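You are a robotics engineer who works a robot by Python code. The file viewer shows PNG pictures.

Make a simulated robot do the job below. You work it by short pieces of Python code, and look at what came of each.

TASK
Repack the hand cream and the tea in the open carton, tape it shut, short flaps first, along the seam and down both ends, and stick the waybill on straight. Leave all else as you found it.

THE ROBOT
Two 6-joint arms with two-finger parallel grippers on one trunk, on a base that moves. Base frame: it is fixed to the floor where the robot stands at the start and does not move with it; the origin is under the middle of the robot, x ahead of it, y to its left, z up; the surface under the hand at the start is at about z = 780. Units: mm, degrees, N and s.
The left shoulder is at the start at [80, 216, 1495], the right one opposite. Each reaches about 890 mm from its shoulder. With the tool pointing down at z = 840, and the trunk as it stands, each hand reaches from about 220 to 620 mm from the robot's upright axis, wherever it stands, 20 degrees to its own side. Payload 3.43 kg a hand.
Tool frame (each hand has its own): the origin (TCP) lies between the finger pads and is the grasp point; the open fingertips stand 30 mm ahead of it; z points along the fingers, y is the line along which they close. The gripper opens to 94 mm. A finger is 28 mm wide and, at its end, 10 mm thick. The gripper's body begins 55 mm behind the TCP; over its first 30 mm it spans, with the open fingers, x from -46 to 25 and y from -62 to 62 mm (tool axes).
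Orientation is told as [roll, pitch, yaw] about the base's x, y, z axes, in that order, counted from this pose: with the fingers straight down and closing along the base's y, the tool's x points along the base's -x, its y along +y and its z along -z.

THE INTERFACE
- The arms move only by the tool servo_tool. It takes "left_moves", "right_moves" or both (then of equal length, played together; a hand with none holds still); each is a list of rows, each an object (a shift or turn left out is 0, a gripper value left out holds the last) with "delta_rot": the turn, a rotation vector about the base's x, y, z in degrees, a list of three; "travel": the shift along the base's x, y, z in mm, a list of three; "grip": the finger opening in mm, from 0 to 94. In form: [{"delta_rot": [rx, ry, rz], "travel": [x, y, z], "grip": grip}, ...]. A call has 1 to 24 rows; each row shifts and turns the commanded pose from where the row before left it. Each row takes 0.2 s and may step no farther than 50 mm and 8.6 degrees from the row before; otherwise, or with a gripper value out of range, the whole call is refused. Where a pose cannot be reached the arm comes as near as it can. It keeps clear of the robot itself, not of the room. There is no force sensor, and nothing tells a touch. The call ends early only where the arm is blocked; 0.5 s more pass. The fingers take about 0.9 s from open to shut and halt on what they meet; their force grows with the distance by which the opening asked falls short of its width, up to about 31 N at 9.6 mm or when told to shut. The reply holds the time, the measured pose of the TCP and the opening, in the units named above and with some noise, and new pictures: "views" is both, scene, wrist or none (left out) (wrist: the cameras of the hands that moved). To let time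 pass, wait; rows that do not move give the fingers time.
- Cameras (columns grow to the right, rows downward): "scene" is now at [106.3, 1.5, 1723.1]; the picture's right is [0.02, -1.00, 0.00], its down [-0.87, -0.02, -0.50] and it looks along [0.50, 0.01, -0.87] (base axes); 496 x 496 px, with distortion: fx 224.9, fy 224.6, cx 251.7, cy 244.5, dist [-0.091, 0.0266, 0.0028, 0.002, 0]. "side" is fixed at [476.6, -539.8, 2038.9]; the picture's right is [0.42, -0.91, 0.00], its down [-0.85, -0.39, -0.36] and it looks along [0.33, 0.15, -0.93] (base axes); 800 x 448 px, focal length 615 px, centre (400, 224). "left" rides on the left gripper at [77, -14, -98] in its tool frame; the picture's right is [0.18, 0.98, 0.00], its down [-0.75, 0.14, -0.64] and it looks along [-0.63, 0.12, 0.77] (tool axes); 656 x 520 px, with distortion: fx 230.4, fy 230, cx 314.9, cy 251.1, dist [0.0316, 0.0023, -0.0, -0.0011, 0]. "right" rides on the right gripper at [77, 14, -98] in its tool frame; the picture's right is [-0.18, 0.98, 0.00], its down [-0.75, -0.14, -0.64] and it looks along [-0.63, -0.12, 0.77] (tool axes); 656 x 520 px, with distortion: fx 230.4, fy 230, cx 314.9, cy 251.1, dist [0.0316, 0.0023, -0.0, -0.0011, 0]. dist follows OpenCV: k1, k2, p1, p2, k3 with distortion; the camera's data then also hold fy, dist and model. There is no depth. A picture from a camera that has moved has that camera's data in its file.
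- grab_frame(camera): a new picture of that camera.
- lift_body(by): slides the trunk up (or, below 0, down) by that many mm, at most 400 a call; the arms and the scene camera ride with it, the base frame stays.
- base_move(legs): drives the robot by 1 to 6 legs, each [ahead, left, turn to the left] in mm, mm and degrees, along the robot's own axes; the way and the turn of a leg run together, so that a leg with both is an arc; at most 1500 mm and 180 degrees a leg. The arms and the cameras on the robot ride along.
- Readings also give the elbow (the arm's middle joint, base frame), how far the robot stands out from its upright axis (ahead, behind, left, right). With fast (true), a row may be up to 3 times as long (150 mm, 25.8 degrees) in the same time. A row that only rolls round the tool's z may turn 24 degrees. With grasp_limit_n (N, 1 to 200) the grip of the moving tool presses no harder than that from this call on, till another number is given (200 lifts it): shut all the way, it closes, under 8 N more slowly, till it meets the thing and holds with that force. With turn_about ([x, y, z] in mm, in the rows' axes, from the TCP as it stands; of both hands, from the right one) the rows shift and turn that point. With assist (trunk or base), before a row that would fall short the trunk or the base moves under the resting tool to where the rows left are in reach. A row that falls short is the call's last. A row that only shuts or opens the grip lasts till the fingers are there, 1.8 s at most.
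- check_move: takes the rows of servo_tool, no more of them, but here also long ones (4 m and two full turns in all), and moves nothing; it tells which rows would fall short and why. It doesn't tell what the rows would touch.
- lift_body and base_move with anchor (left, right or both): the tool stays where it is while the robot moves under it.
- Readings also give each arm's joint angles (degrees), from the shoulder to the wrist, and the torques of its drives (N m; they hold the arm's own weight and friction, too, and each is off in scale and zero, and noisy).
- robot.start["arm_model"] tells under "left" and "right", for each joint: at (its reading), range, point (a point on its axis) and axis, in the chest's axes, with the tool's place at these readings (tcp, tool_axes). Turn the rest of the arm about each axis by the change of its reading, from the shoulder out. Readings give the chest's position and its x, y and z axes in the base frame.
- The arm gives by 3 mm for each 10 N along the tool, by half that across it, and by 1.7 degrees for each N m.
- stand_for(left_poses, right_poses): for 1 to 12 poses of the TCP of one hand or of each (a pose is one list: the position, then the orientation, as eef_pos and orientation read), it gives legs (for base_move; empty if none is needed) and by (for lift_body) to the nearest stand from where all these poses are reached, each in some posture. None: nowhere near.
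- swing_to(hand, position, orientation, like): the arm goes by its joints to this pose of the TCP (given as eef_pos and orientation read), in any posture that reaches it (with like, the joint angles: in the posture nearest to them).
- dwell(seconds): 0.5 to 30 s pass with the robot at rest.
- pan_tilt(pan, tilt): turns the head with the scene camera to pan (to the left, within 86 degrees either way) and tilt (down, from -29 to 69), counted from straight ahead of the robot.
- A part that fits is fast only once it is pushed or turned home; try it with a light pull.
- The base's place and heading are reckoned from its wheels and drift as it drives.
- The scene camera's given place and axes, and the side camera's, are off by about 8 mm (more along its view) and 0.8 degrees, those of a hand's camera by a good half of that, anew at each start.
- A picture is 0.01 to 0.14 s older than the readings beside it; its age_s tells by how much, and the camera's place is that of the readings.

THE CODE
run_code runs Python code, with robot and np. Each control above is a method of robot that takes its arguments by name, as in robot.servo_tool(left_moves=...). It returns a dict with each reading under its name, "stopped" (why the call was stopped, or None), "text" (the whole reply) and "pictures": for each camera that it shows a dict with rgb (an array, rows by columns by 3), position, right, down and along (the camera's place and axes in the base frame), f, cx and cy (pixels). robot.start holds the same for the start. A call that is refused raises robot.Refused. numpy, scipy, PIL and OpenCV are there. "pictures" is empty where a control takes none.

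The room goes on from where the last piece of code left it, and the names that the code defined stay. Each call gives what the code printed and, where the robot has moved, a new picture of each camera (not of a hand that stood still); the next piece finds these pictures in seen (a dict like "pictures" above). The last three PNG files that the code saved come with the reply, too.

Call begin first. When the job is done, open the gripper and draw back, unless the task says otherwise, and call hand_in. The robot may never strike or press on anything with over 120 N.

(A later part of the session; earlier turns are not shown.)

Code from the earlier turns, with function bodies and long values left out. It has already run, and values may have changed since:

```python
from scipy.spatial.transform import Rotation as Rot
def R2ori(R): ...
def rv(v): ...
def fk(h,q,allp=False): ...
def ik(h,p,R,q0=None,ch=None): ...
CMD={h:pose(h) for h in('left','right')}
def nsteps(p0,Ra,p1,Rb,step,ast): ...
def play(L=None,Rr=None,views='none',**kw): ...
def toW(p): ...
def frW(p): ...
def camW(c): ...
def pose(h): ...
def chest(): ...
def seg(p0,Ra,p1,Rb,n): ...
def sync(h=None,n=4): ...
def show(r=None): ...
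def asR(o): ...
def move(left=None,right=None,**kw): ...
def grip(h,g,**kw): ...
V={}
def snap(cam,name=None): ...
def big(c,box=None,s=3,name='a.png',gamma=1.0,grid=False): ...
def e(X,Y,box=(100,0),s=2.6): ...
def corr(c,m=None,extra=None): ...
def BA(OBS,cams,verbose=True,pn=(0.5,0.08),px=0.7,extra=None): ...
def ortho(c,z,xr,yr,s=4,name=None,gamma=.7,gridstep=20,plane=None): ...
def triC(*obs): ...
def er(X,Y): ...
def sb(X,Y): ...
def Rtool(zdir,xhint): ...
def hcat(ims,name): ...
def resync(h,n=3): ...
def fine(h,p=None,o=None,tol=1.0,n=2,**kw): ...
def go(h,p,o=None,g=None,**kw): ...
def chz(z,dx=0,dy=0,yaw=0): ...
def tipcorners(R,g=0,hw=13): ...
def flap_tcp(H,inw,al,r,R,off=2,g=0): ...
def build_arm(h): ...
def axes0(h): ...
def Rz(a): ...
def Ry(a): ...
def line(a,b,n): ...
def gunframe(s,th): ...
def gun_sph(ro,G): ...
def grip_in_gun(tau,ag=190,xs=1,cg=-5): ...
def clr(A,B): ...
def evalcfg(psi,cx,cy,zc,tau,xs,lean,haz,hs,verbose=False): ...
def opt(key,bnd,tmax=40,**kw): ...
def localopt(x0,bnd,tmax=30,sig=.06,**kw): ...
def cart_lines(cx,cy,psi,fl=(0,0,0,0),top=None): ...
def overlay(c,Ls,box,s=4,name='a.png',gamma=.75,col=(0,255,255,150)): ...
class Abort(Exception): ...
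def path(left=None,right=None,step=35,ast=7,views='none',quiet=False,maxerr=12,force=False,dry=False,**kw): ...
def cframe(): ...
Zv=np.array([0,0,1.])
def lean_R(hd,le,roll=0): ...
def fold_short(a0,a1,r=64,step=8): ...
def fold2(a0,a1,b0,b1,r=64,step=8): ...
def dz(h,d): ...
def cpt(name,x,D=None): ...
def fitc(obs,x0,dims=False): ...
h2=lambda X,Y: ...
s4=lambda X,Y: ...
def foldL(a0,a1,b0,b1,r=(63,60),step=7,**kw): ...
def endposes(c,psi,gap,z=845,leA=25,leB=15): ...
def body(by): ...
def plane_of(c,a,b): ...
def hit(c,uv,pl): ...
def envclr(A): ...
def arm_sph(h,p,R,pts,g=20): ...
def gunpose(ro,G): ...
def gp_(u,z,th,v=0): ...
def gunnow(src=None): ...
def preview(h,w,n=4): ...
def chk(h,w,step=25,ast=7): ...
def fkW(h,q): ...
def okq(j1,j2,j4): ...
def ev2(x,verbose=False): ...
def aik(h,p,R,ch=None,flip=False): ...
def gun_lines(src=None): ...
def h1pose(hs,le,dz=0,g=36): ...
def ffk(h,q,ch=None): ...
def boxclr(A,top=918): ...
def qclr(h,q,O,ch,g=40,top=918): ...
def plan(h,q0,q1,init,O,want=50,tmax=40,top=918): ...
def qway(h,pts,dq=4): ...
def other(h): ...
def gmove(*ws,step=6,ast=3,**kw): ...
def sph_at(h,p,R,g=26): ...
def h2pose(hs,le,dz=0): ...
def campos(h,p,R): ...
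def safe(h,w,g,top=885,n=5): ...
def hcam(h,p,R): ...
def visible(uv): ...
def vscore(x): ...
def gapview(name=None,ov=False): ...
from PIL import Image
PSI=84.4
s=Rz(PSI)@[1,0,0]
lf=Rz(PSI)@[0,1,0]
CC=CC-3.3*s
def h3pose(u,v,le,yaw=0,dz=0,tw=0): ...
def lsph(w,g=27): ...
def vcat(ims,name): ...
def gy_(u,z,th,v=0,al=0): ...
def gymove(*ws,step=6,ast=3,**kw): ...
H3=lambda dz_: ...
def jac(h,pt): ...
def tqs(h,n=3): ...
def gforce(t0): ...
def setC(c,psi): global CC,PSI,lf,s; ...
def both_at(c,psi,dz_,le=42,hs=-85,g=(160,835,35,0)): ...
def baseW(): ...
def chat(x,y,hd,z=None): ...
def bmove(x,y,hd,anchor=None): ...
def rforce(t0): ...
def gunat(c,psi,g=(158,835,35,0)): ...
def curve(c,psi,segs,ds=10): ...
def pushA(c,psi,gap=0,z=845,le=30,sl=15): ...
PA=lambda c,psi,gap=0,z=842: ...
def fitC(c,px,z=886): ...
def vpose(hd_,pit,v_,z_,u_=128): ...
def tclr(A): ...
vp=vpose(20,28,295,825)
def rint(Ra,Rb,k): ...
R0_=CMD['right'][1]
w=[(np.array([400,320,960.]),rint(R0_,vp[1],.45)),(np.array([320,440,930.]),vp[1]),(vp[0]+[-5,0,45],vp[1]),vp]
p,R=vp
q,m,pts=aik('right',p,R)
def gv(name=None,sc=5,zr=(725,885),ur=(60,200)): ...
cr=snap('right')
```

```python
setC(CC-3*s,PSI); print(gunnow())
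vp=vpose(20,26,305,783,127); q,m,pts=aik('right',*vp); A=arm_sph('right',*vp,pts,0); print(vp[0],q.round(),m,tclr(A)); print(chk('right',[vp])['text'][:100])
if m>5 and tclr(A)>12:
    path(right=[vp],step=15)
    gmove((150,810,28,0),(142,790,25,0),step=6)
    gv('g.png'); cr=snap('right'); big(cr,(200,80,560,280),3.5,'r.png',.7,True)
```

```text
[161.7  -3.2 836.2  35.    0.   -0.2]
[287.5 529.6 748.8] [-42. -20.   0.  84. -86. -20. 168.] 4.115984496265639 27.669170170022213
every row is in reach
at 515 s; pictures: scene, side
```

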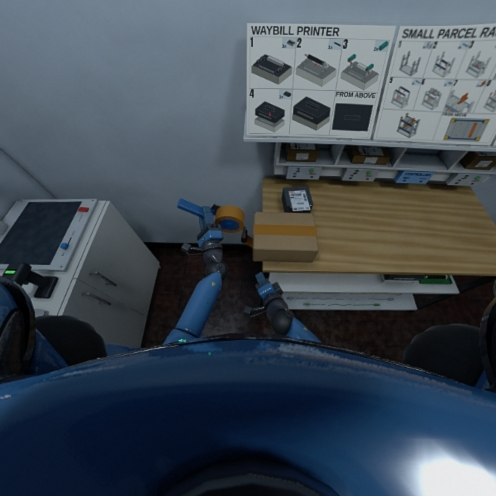

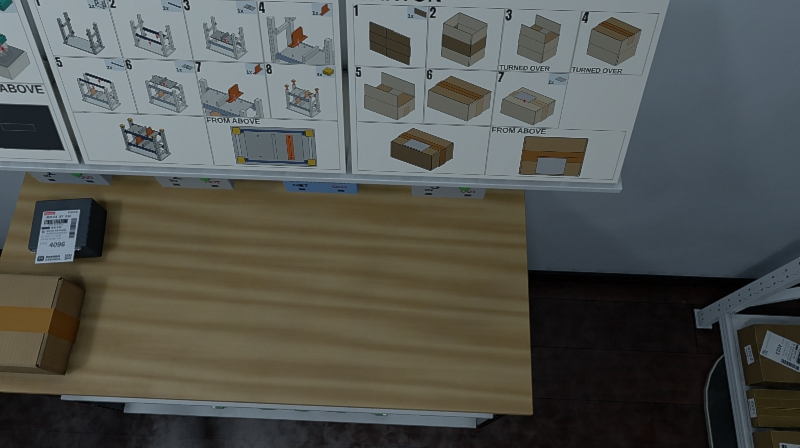

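```python
V['v1']=cr
vp=vpose(22,33,300,785,127); q,m,pts=aik('right',*vp); A=arm_sph('right',*vp,pts,0); print(vp[0],q.round(),m,tclr(A))
if m>5 and tclr(A)>12:
    path(right=[vp],step=15)
    gmove((150,810,28,0),(142,790,25,0),step=6)
    gv('g.png'); cr=snap('right','v2'); big(cr,(200,80,560,280),3.5,'r.png',.7,True)
```

```text
[288.6 531.3 738.5] [-39. -19.   0.  86. -54. -18. 136.] 16.043566414205536 27.363975733111026
[142 790  25   0] -> [142.8  -0.6 788.9  25.2  -0.3  -0.1] open 26.3 tq [0.32, 10.62, -1.04, 10.14, -0.69, -1.12, 0.32]
at 520 s; pictures: scene, right, left, side, g.png, r.png
```

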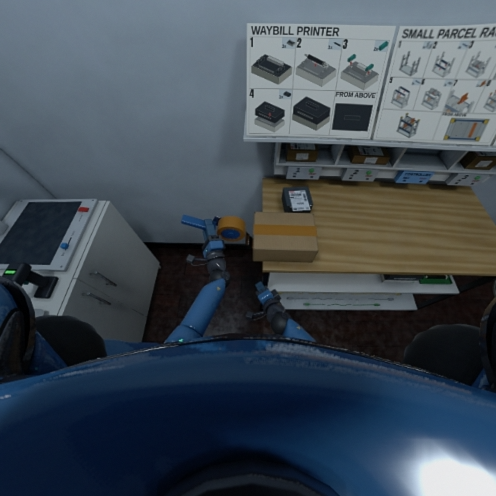

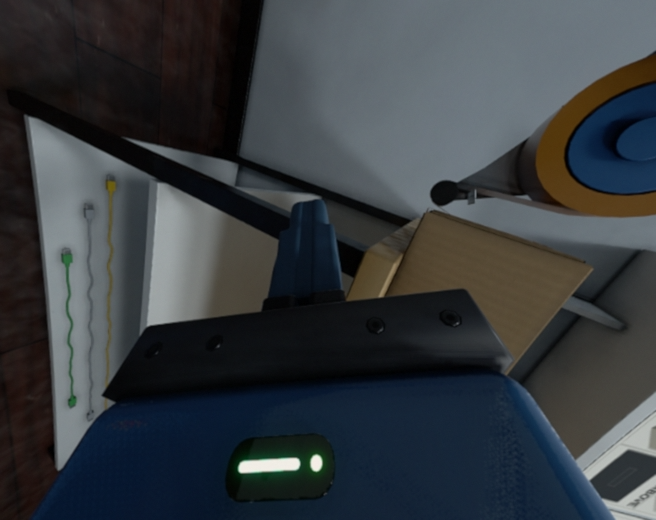

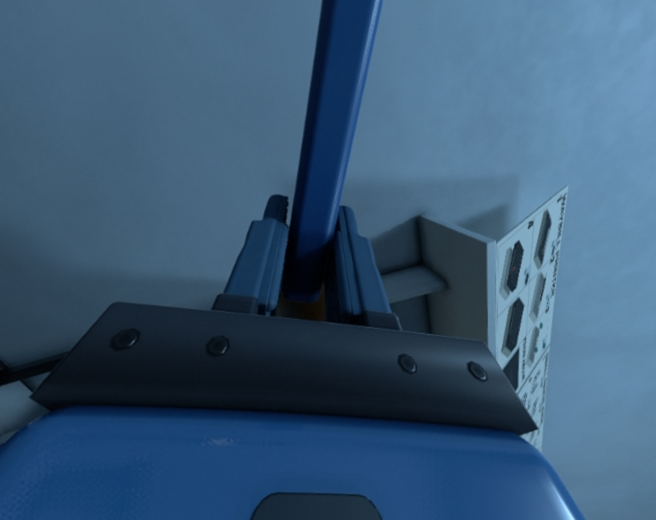

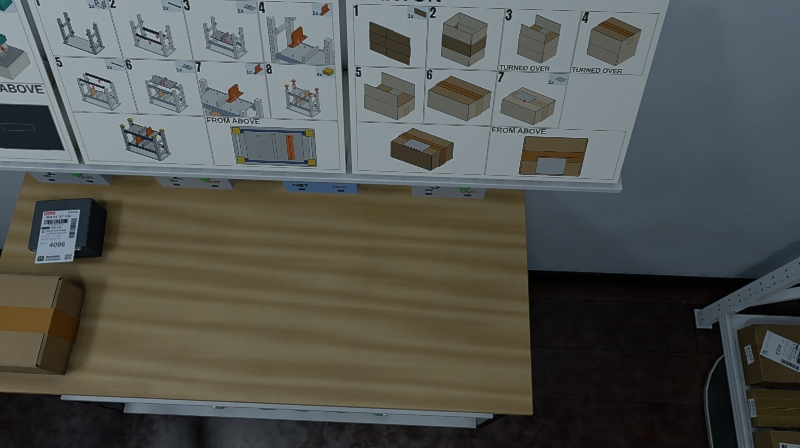

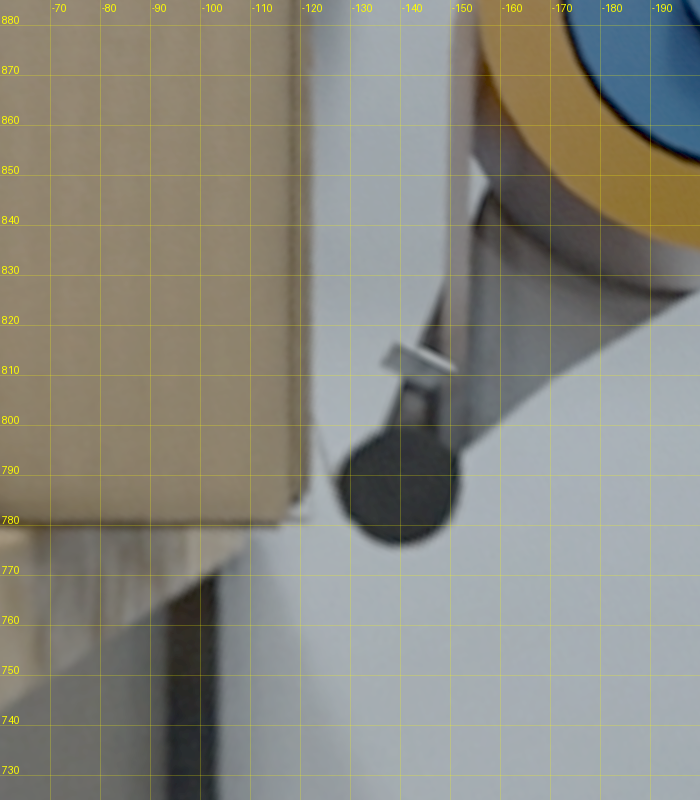

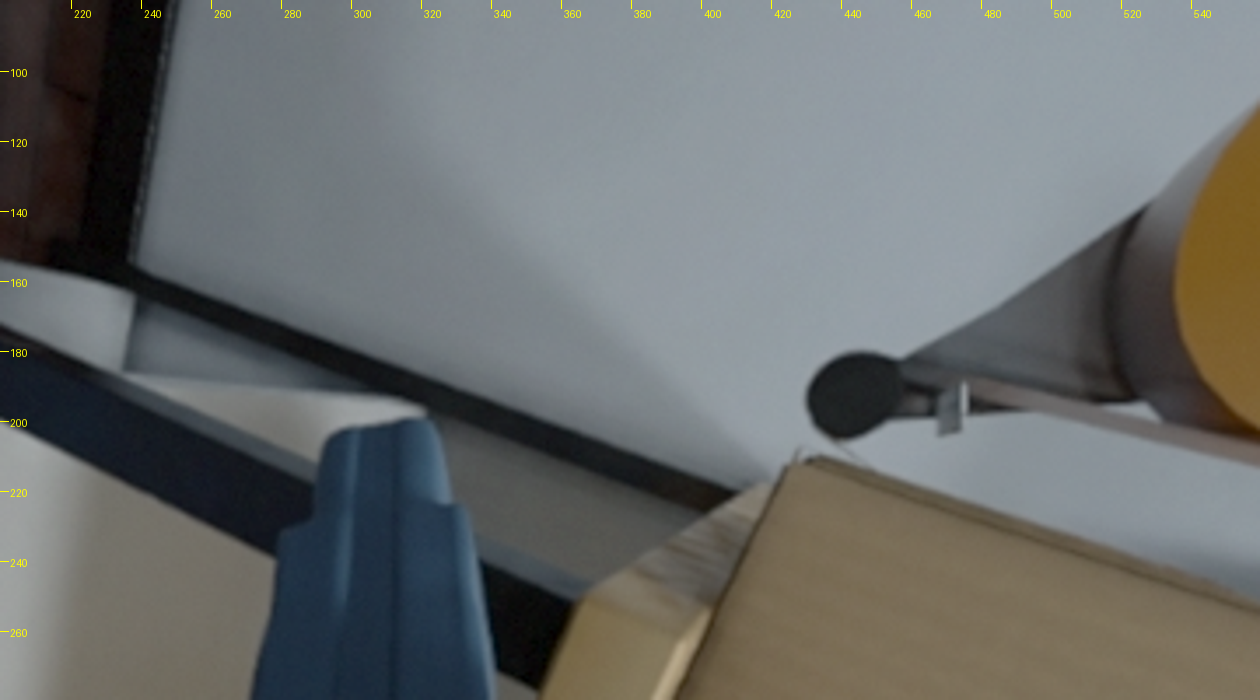

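```python
ims=[]; t0=None
def gv2(): return gv(None,4,(725,815),(80,170))
gmove((140,765,25,0),(139,746,25,0),step=5); ims.append(gv2()); t0=tqs('left')
gmove((128,746,25,0),step=3); ims.append(gv2()); gforce(t0)
gmove((122,746,25,0),step=2); ims.append(gv2()); gforce(t0)
hcat(ims,'g.png'); cr=snap('right'); big(cr,(340,130,520,260),6,'r.png',.7,True)
```

```text
[139 746  25   0] -> [138.7   1.2 745.8  25.2  -0.3  -0.1] open 26.3 tq [0.27, 11.18, -1.1, 9.17, -0.67, -1.32, 0.32]
[128 746  25   0] -> [127.6   1.4 744.5  25.1  -0.4   0.1] open 26.3 tq [0.67, 11.25, -1.12, 9.31, -0.76, -1.25, 0.34]
   F(u,v,z) [ 0.1 -0.1 -0.1] M about v 0.02
[122 746  25   0] -> [122.6   1.  745.   25.3  -0.2  -0.1] open 26.3 tq [0.31, 11.86, -1.1, 8.69, -0.86, -1.43, 0.39]
   F(u,v,z) [ 0.3  0.5 -0.3] M about v 0.03
at 524 s; pictures: scene, left, side, g.png, r.png
```

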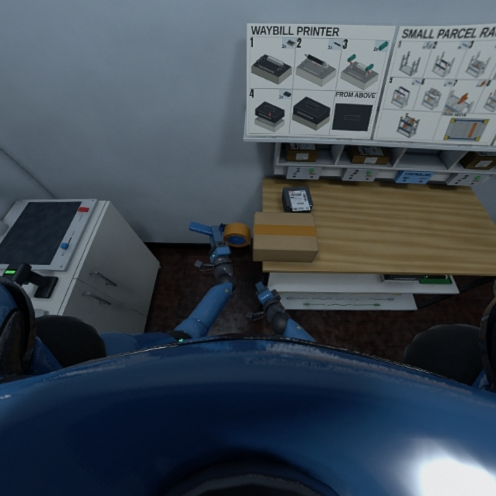

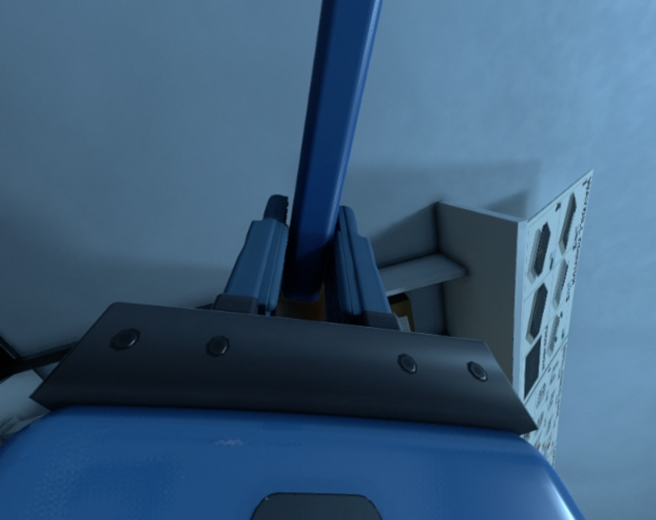

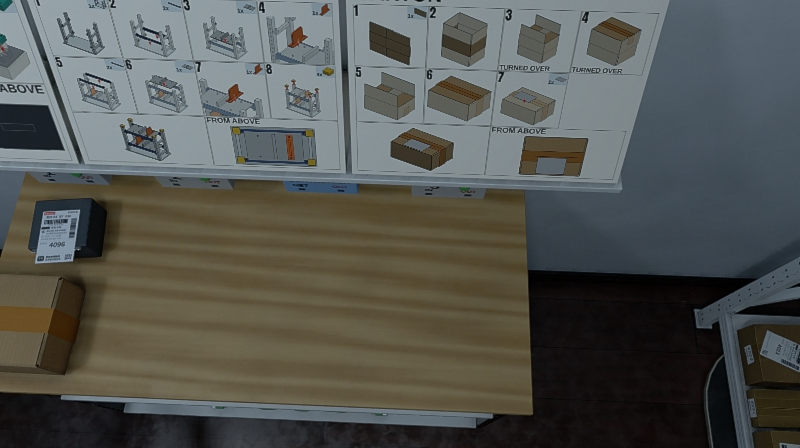

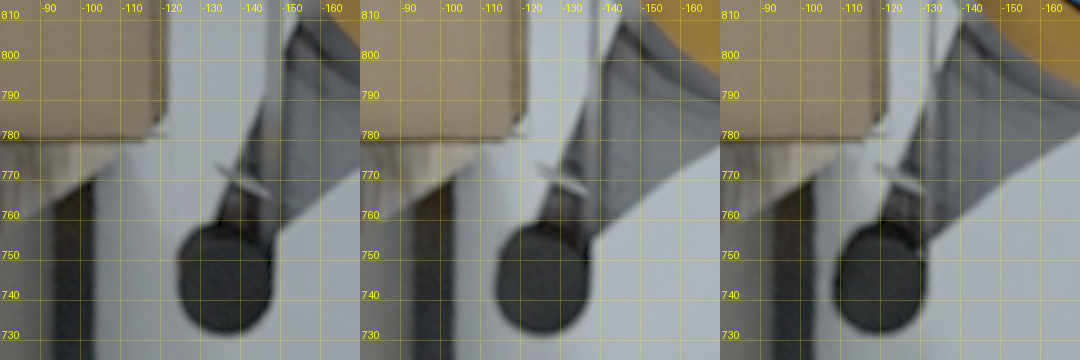

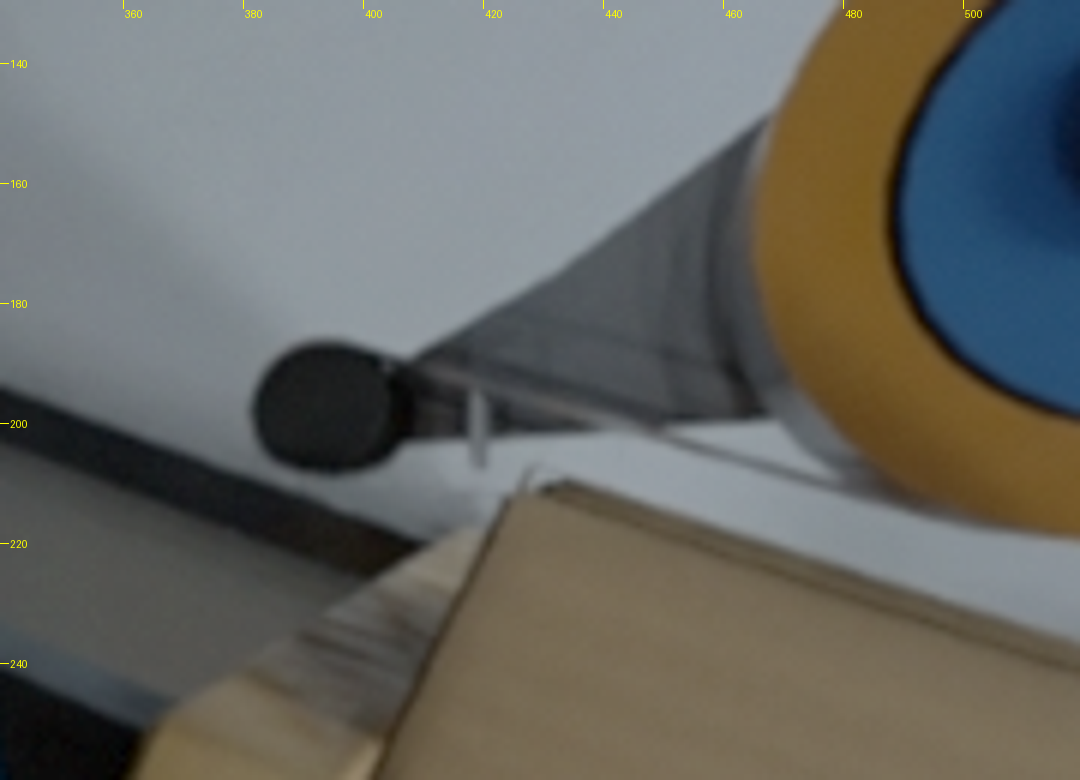

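```python
ims=[]
gmove((119,746,25,0),step=1.5); ims.append(gv2()); gforce(t0)
gmove((116.5,746,25,0),step=1.5); ims.append(gv2()); gforce(t0)
gmove((130,746,25,0),(150,752,25,0),(158,775,25,0),step=5); ims.append(gv2())
hcat(ims,'g.png'); cr=snap('right'); big(cr,(340,120,520,250),6,'r.png',.7,True)
c2=snap('scene'); big(c2,(190,200,290,280),8,'b.png',.7)
```

```text
[119 746  25   0] -> [119.3  -0.5 742.9  25.3  -0.2  -0.1] open 26.3 tq [0.46, 11.59, -1.09, 8.94, -0.74, -1.31, 0.3]
   F(u,v,z) [0.4 0.9 0.5] M about v -0.0
[116.5 746.   25.    0. ] -> [116.4   0.1 744.8  25.3  -0.2  -0.1] open 26.3 tq [0.52, 11.8, -1.04, 9.07, -0.79, -1.34, 0.33]
   F(u,v,z) [0.5 1.  0.2] M about v 0.02
[158 775  25   0] -> [155.8  -0.9 773.4  25.2   0.1  -0.1] open 26.3 tq [0.98, 9.98, -1.05, 9.25, -0.75, -1.24, 0.38]
at 528 s; pictures: scene, left, side, g.png, r.png, b.png
```

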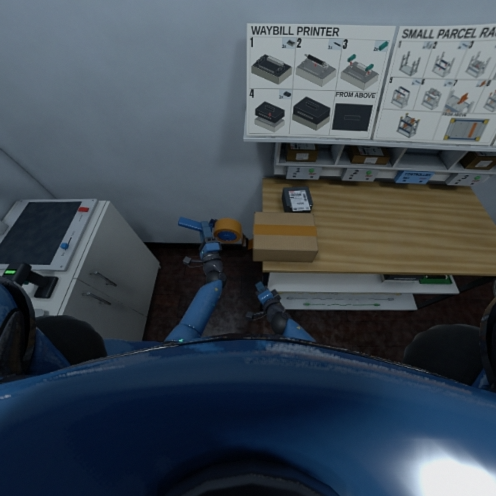

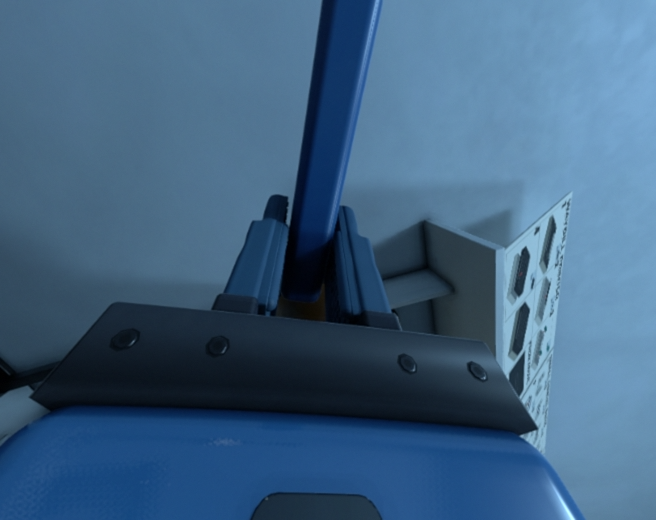

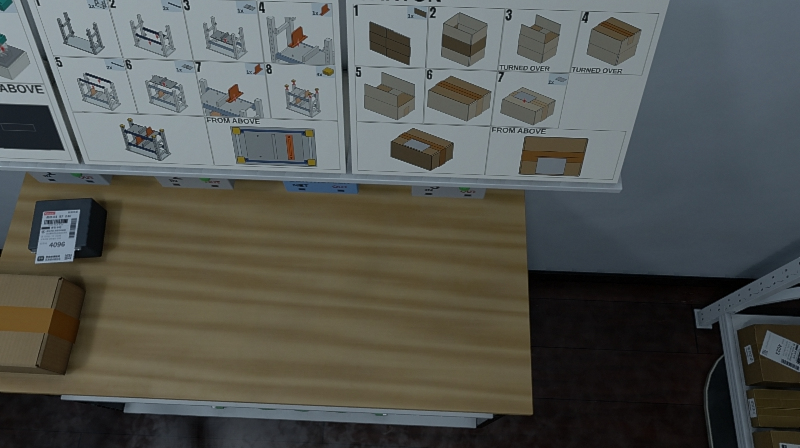

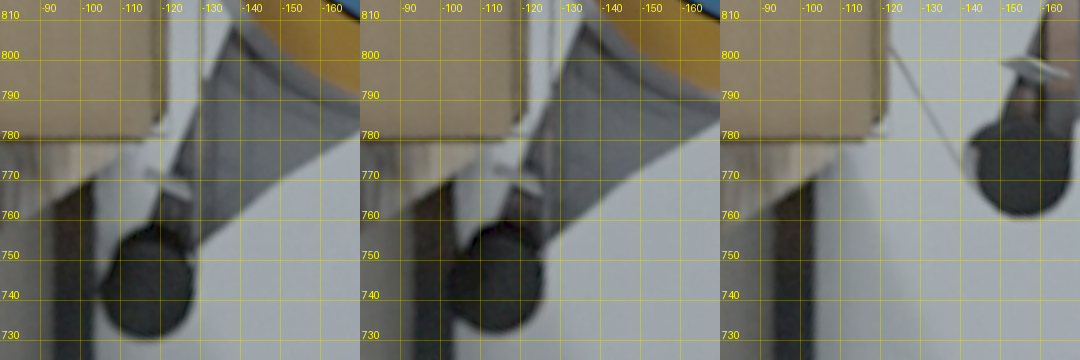

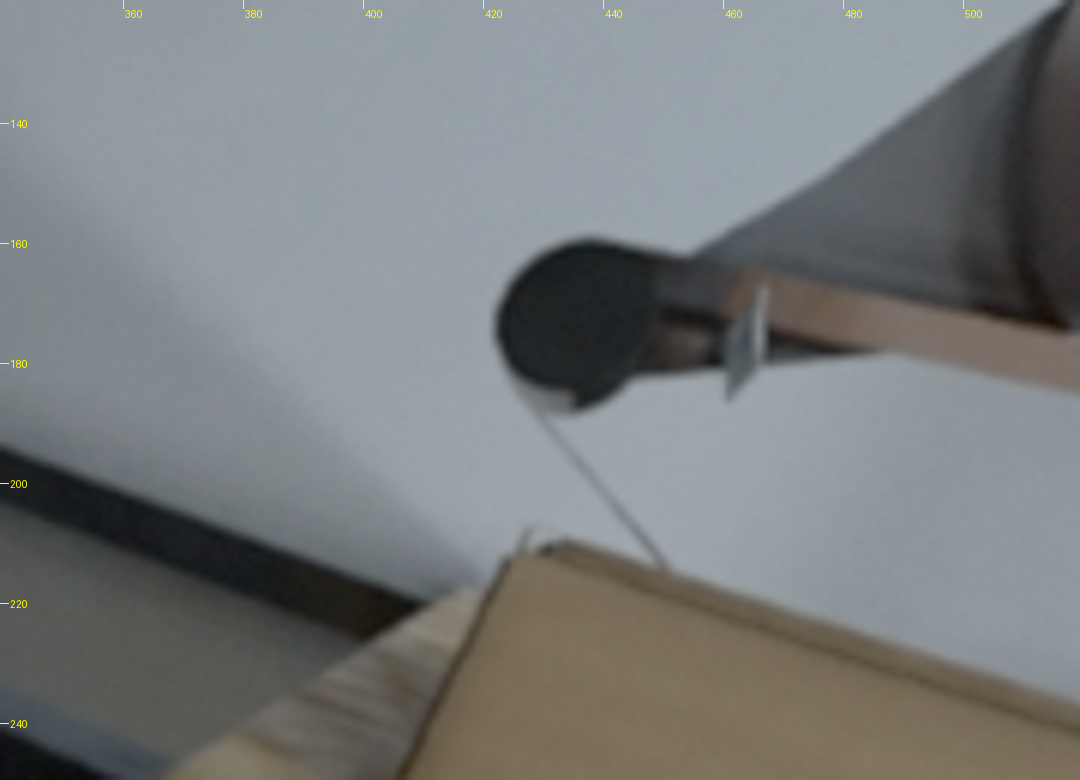

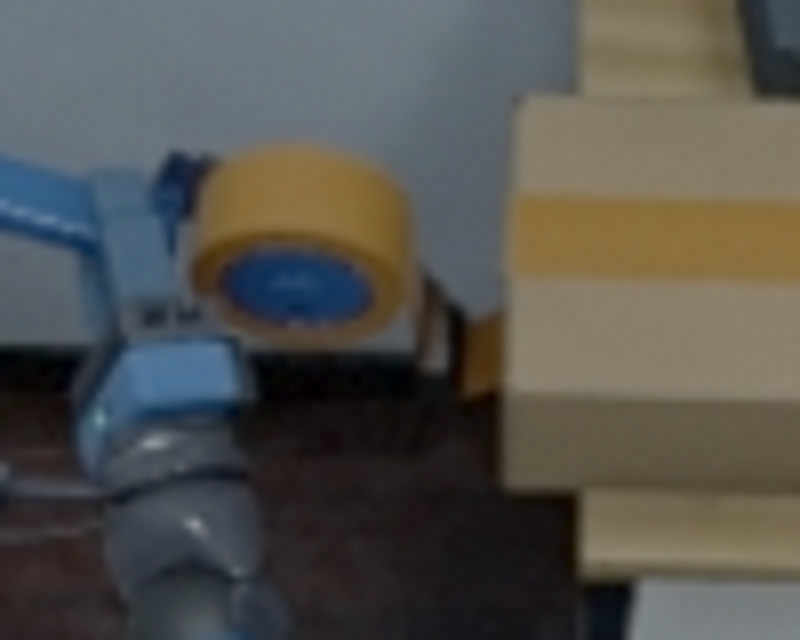

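```python
ims=[]
gmove((148,803,25,0),(139,803,25,0),step=5); t0=tqs('left')
gmove((135,803,25,0),step=2); gforce(t0); ims.append(gv2())
gmove((134.5,784,25,0),step=3); gforce(t0); ims.append(gv2())
gmove((145,778,25,0),(155,765,25,0),step=4); ims.append(gv2())
hcat(ims,'g.png'); cr=snap('right'); big(cr,(340,120,520,250),6,'r.png',.7,True)
```

```text
[139 803  25   0] -> [139.1  -1.4 803.2  25.1   0.2  -0.2] open 26.3 tq [0.37, 10.22, -1.05, 10.29, -0.75, -0.99, 0.33]
[135 803  25   0] -> [134.5  -1.8 803.5  25.1   0.   -0. ] open 26.3 tq [-0.25, 10.99, -1.05, 9.8, -0.73, -0.87, 0.46]
   F(u,v,z) [1.7 2.1 1.3] M about v -0.13
[134.5 784.   25.    0. ] -> [134.2  -1.2 784.5  24.9  -0.   -0.2] open 26.3 tq [0.89, 10.69, -1.02, 9.99, -0.7, -1.12, 0.31]
   F(u,v,z) [-0.2  1.8  1. ] M about v -0.14
[155 765  25   0] -> [154.5  -1.5 765.4  24.8   0.   -0.2] open 26.3 tq [0.53, 10.94, -1.04, 9.58, -0.62, -1.26, 0.32]
at 535 s; pictures: scene, left, side, g.png, r.png
```

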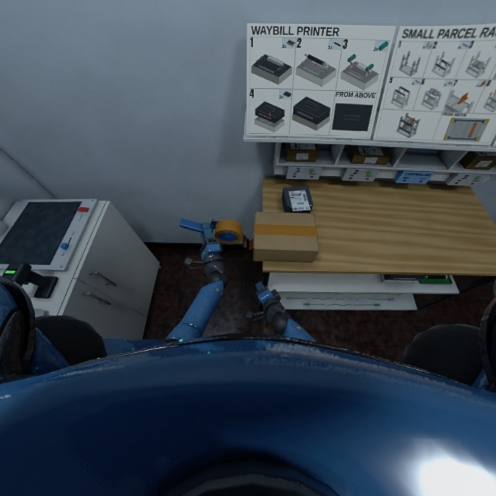

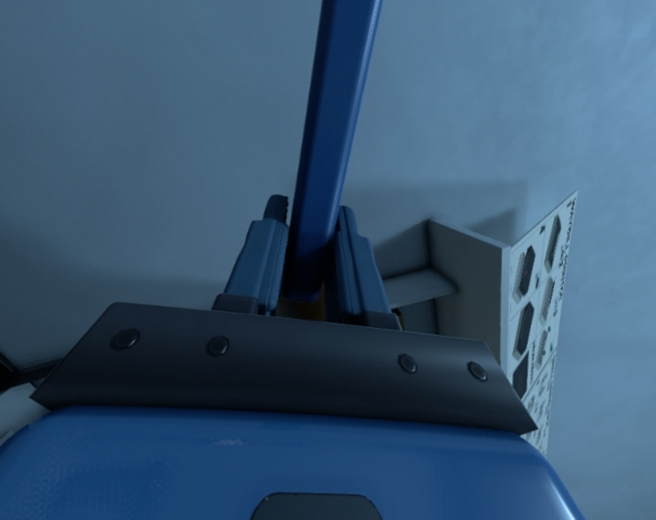

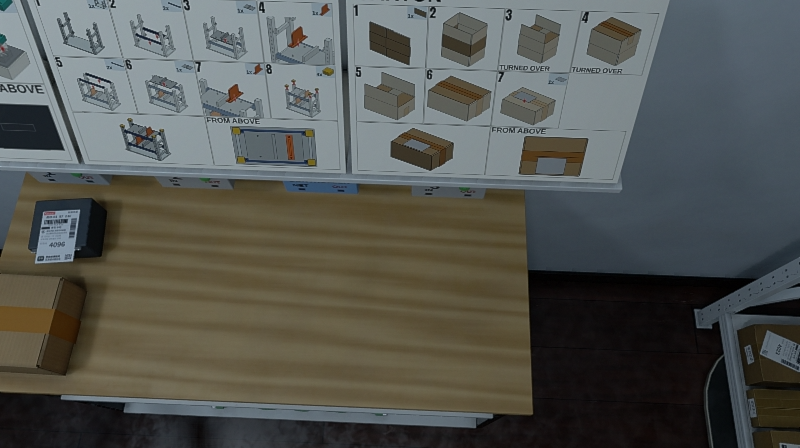

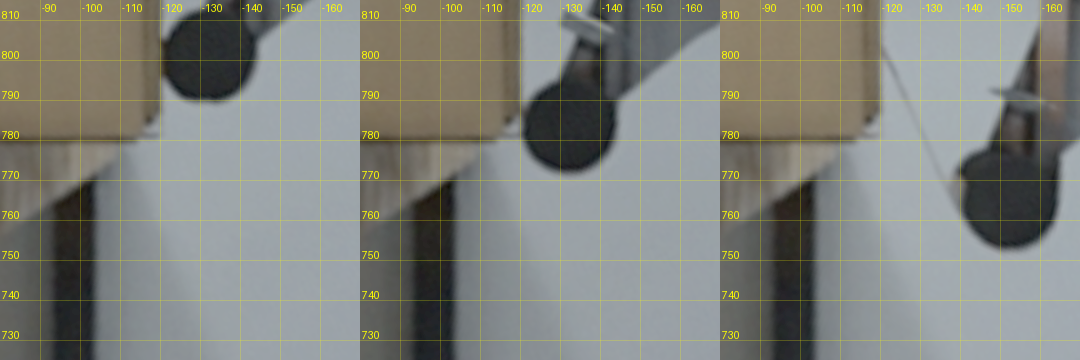

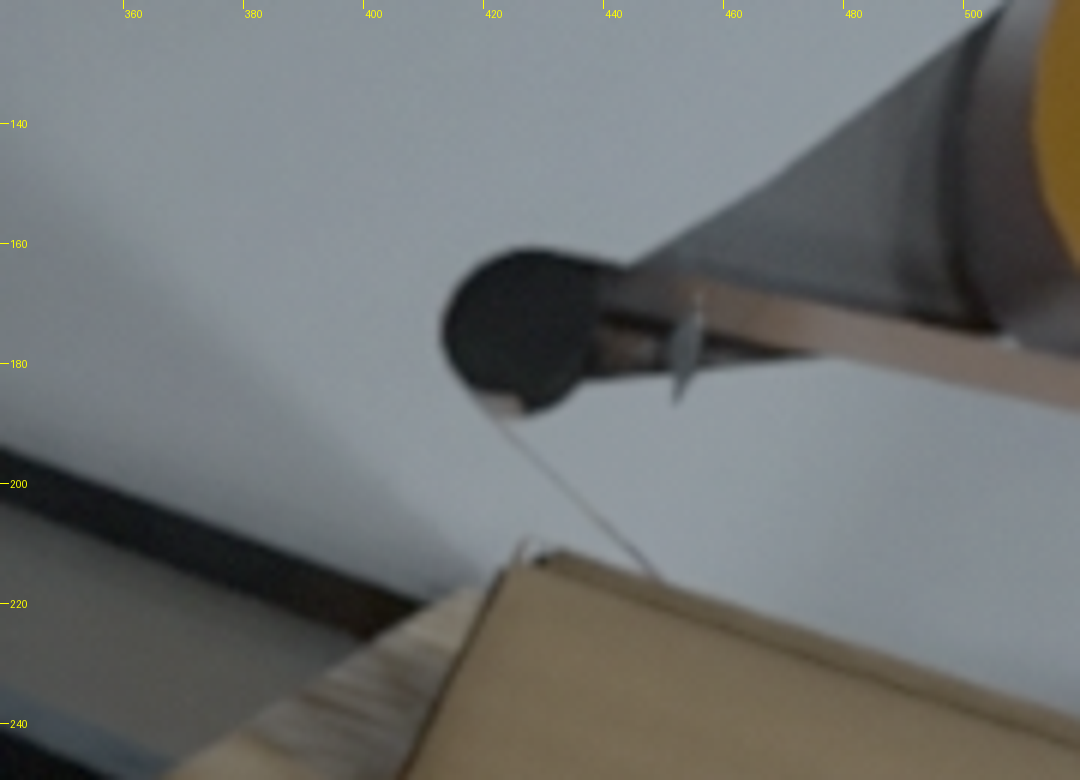

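```python
setC(CC-1*s,PSI)
Lcut=[lsph(gp_(*g)) for g in((136,803,25,0),(116,745,25,0),(120,745,35,0))]
for u_,le_,yaw_ in((65,45,0),(65,55,0),(70,55,-5),(65,60,5)):
    p,R=h3pose(u_,66,le_,yaw_); q,m,pts=aik('right',p,R); A=arm_sph('right',p,R,pts,0); d=p+R@[77,14,-98]-CC
    print(u_,le_,yaw_,q.round(),round(m),[round(clr(A[3:],L_[0][3:])) for L_ in Lcut],round(d@s),round(d@lf),round(d[2]))
H3=lambda dz_: h3pose(65,64,52,0,dz_)
p,R=CMD['right']; w=[(p+[-10,-5,100],R),(np.array([305,510,935.]),H3(0)[1]),H3(25),H3(8)]
for k in range(1,4): safe('right',w[:k],0,top=889)
print(chk('right',w)['text'][:200])
```

```text
65 45 0 [-31.  -6.   0. 113. -23. -68. 122.] 24 [87, 83, 67] 142 147 992
65 55 0 [-34. -10.   0. 112. -33. -56. 131.] 21 [74, 84, 69] 142 163 978
70 55 -5 [-37.  -8.   0. 110. -39. -61. 139.] 18 [68, 79, 64] 155 156 978
65 60 5 [-32. -13.   0. 111. -33. -46. 129.] 23 [72, 85, 70] 133 176 970
clear: arm,env,carton,table,joint*5,sing [ 88.8 424.3  76.2 -52.3  79.2  29. ]
clear: arm,env,carton,table,joint*5,sing [ 80.1 363.   64.5 -52.3  51.2  29. ]
clear: arm,env,carton,table,joint*5,sing [ 80.1 289.1  18.  -52.3  51.2  29. ]
every row is in reach
at 535 s; pictures: scene, side
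```

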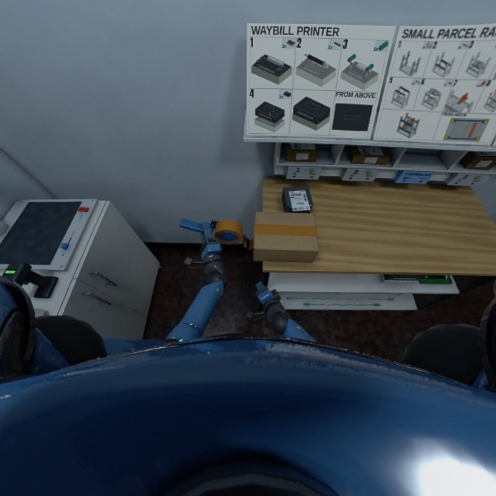

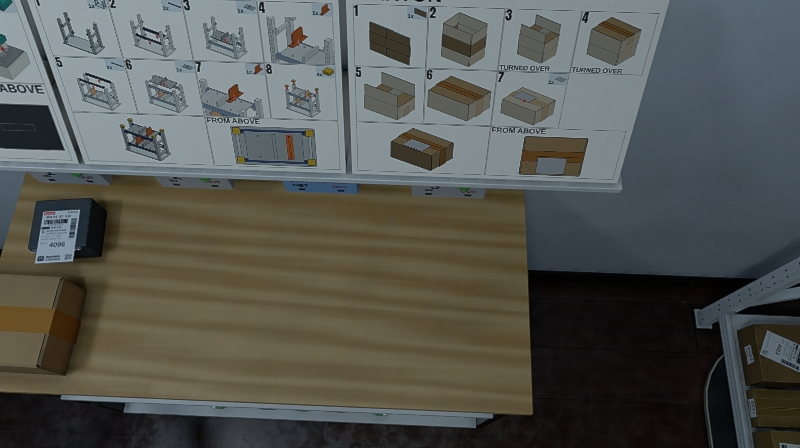

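```python
H3=lambda dz_: h3pose(58,64,52,-4,dz_)
w=[(p+[-10,-5,100],R),(np.array([305,510,935.]),H3(0)[1]),H3(25),H3(10)]
path(right=w[:3],step=20,ast=6); path(right=w[3:],step=8,quiet=True); tr0=tqs('right')
for d_ in(1,-3,-7,-10):
    path(right=[H3(d_)],step=3,quiet=True); F=rforce(tr0)
    if F[2]>11: break
DZ=d_; print(DZ)
cr=snap('right'); big(cr,(130,0,450,240),3.5,'r.png',.7,True)
```

```text
right F [ 1.6  0.1 -1.2]
   right F [ 2.4 -0.2 -0.7]
   right F [1.6 1.5 4.7]
   right F [ 1.8 -1.5  8.3]
-10
at 543 s; pictures: scene, right, side, r.png
```

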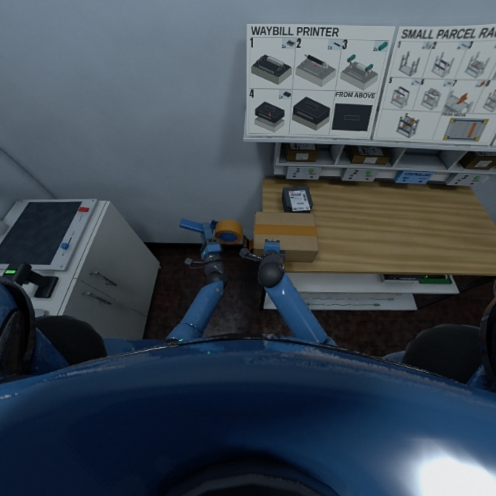

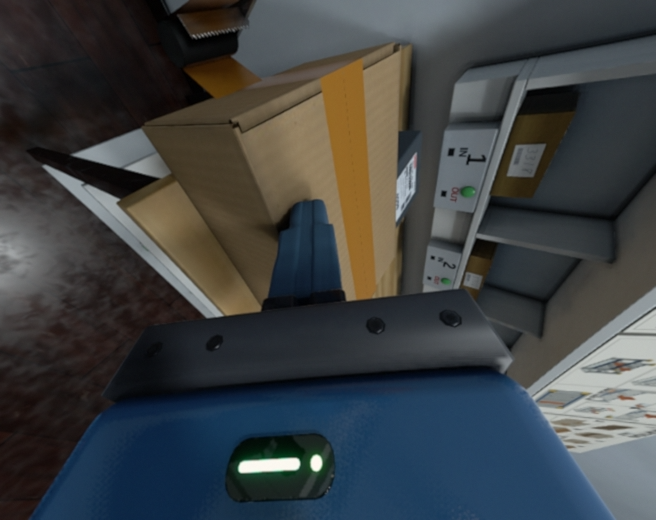

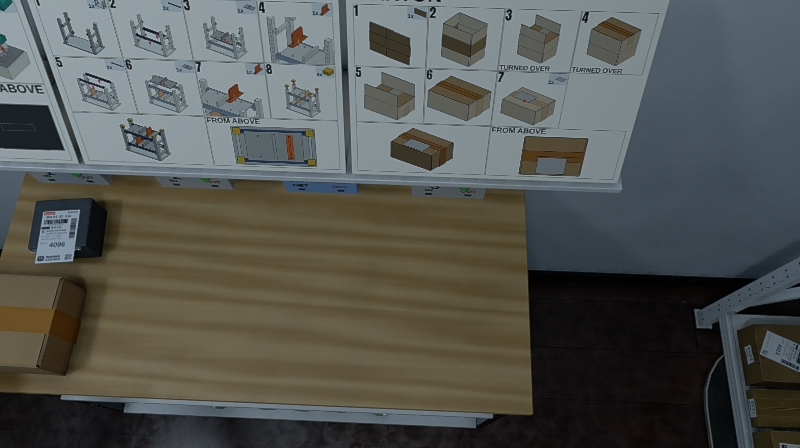

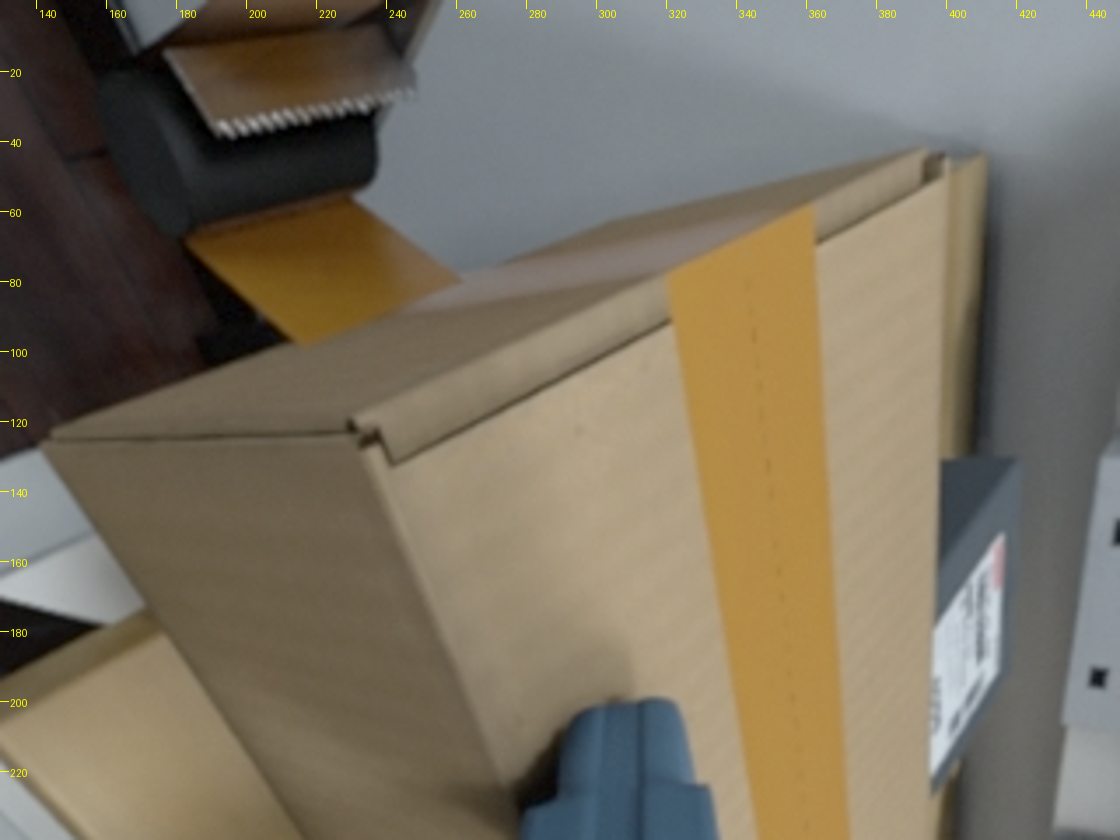

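```python
path(right=[H3(-12)],step=3,quiet=True); rforce(tr0)
def rv_(box=(130,0,330,150),sc=3): return big(snap('right'),box,sc,None,.7)
ims=[]
gmove((148,800,25,0),(139,806,25,0),step=5); t0=tqs('left')
gmove((134,806,25,0),step=2); gforce(t0)
gmove((131,806,25,0),step=2); gforce(t0); ims.append(rv_())
gmove((131,796,25,0),step=2.5); gforce(t0)
gmove((131,787,25,0),step=2.5); gforce(t0); ims.append(rv_())
gmove((140,786,25,0),(152,770,25,0),step=4); ims.append(rv_())
hcat(ims,'g.png')
```

```text
right F [-2.  -0.7 12.3]
[139 806  25   0] -> [137.7  -0.8 807.1  24.9   0.1  -0.2] open 26.3 tq [0.19, 10.7, -1.02, 9.67, -0.72, -1.13, 0.31]
[134 806  25   0] -> [135.   -1.5 805.4  25.    0.2  -0.1] open 26.3 tq [-0.42, 11.09, -1.15, 9.71, -0.88, -0.84, 0.44]
   F(u,v,z) [ 1.7 -0.2 -0.3] M about v 0.12
[131 806  25   0] -> [134.7  -1.6 805.3  25.4   0.1   0.1] open 26.3 tq [-2.11, 11.85, -1.08, 9.72, -0.69, -0.26, 0.78]
   F(u,v,z) [5.3 1.  0.7] M about v -0.01
[131 796  25   0] -> [135.4  -3.3 795.   25.8   0.2   0.2] open 26.3 tq [-1.86, 11.91, -1.07, 9.51, -0.83, -0.25, 0.89]
   F(u,v,z) [5.2 0.6 0.4] M about v -0.05
[131 787  25   0] -> [135.4  -1.9 785.1  25.8   0.    0.1] open 26.3 tq [-0.97, 11.85, -1.09, 10.55, -0.75, -0.59, 0.79]
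   F(u,v,z) [ 3.4 -0.  -0.9] M about v 0.01
[152 770  25   0] -> [150.8  -0.2 770.3  24.9   0.1  -0.1] open 26.3 tq [0.39, 11.13, -1.05, 9.76, -0.66, -1.27, 0.33]
at 553 s; pictures: scene, left, side, g.png
```

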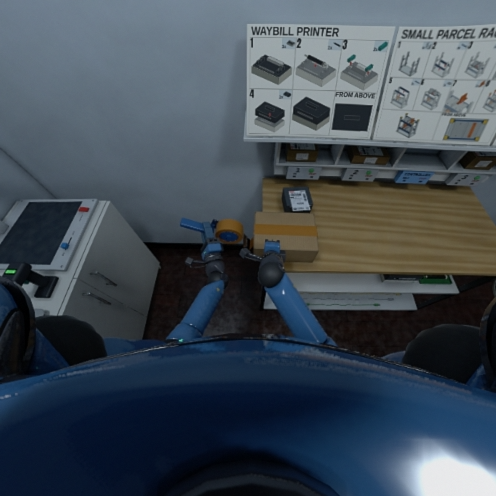

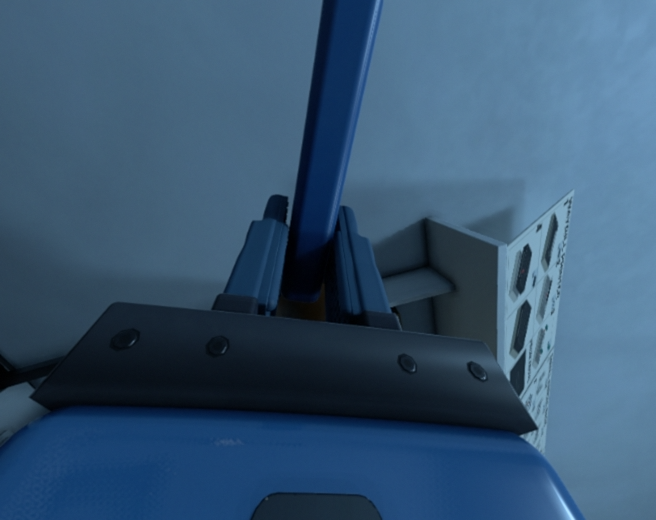

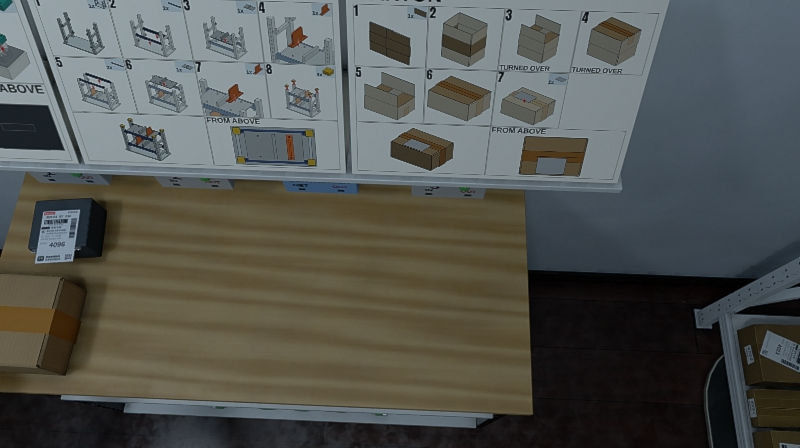

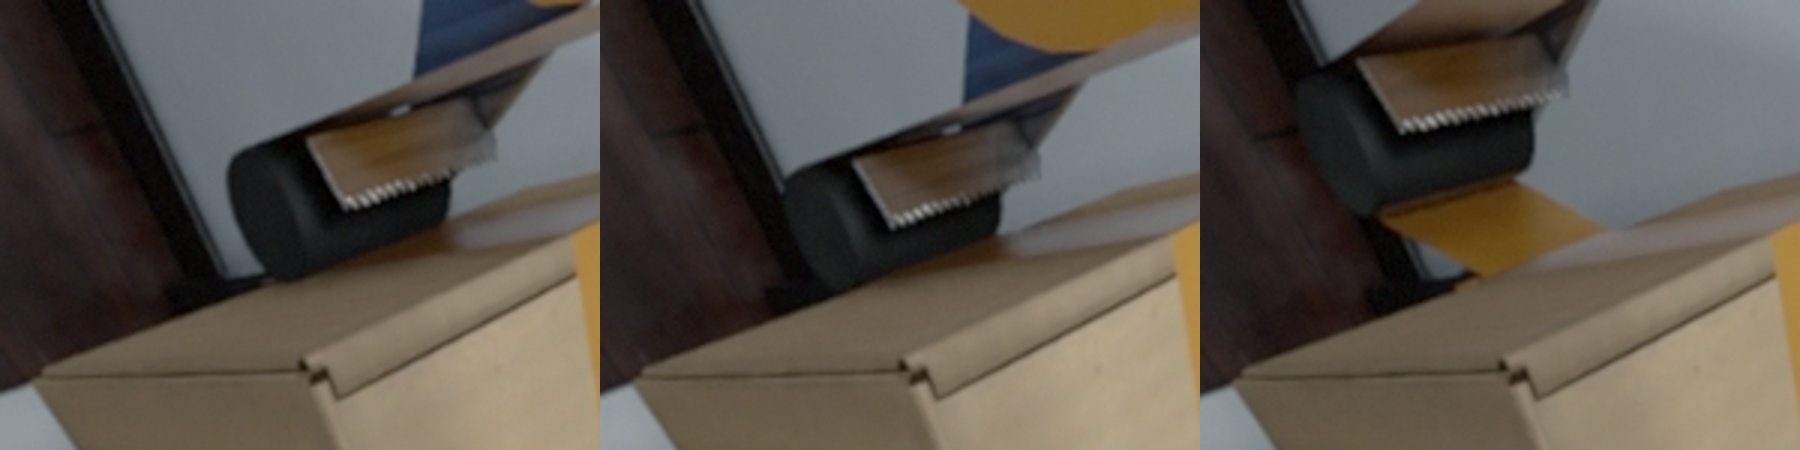

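```python
cn=snap('right')
def facev(c,uf=123.5): return ortho(c,0,(760,895),(-100,100),4,None,.7,10,plane=lambda X,Y: CC+np.outer(X,Zv)+np.outer(Y,lf)+uf*s)
hcat([facev(cr),facev(cn)],'g.png')
hcat([big(cr,(170,40,310,120),6,None,.7,True),big(cn,(170,40,310,120),6,None,.7,True)],'a.png')
```

```text
at 553 s; pictures: g.png, a.png
```

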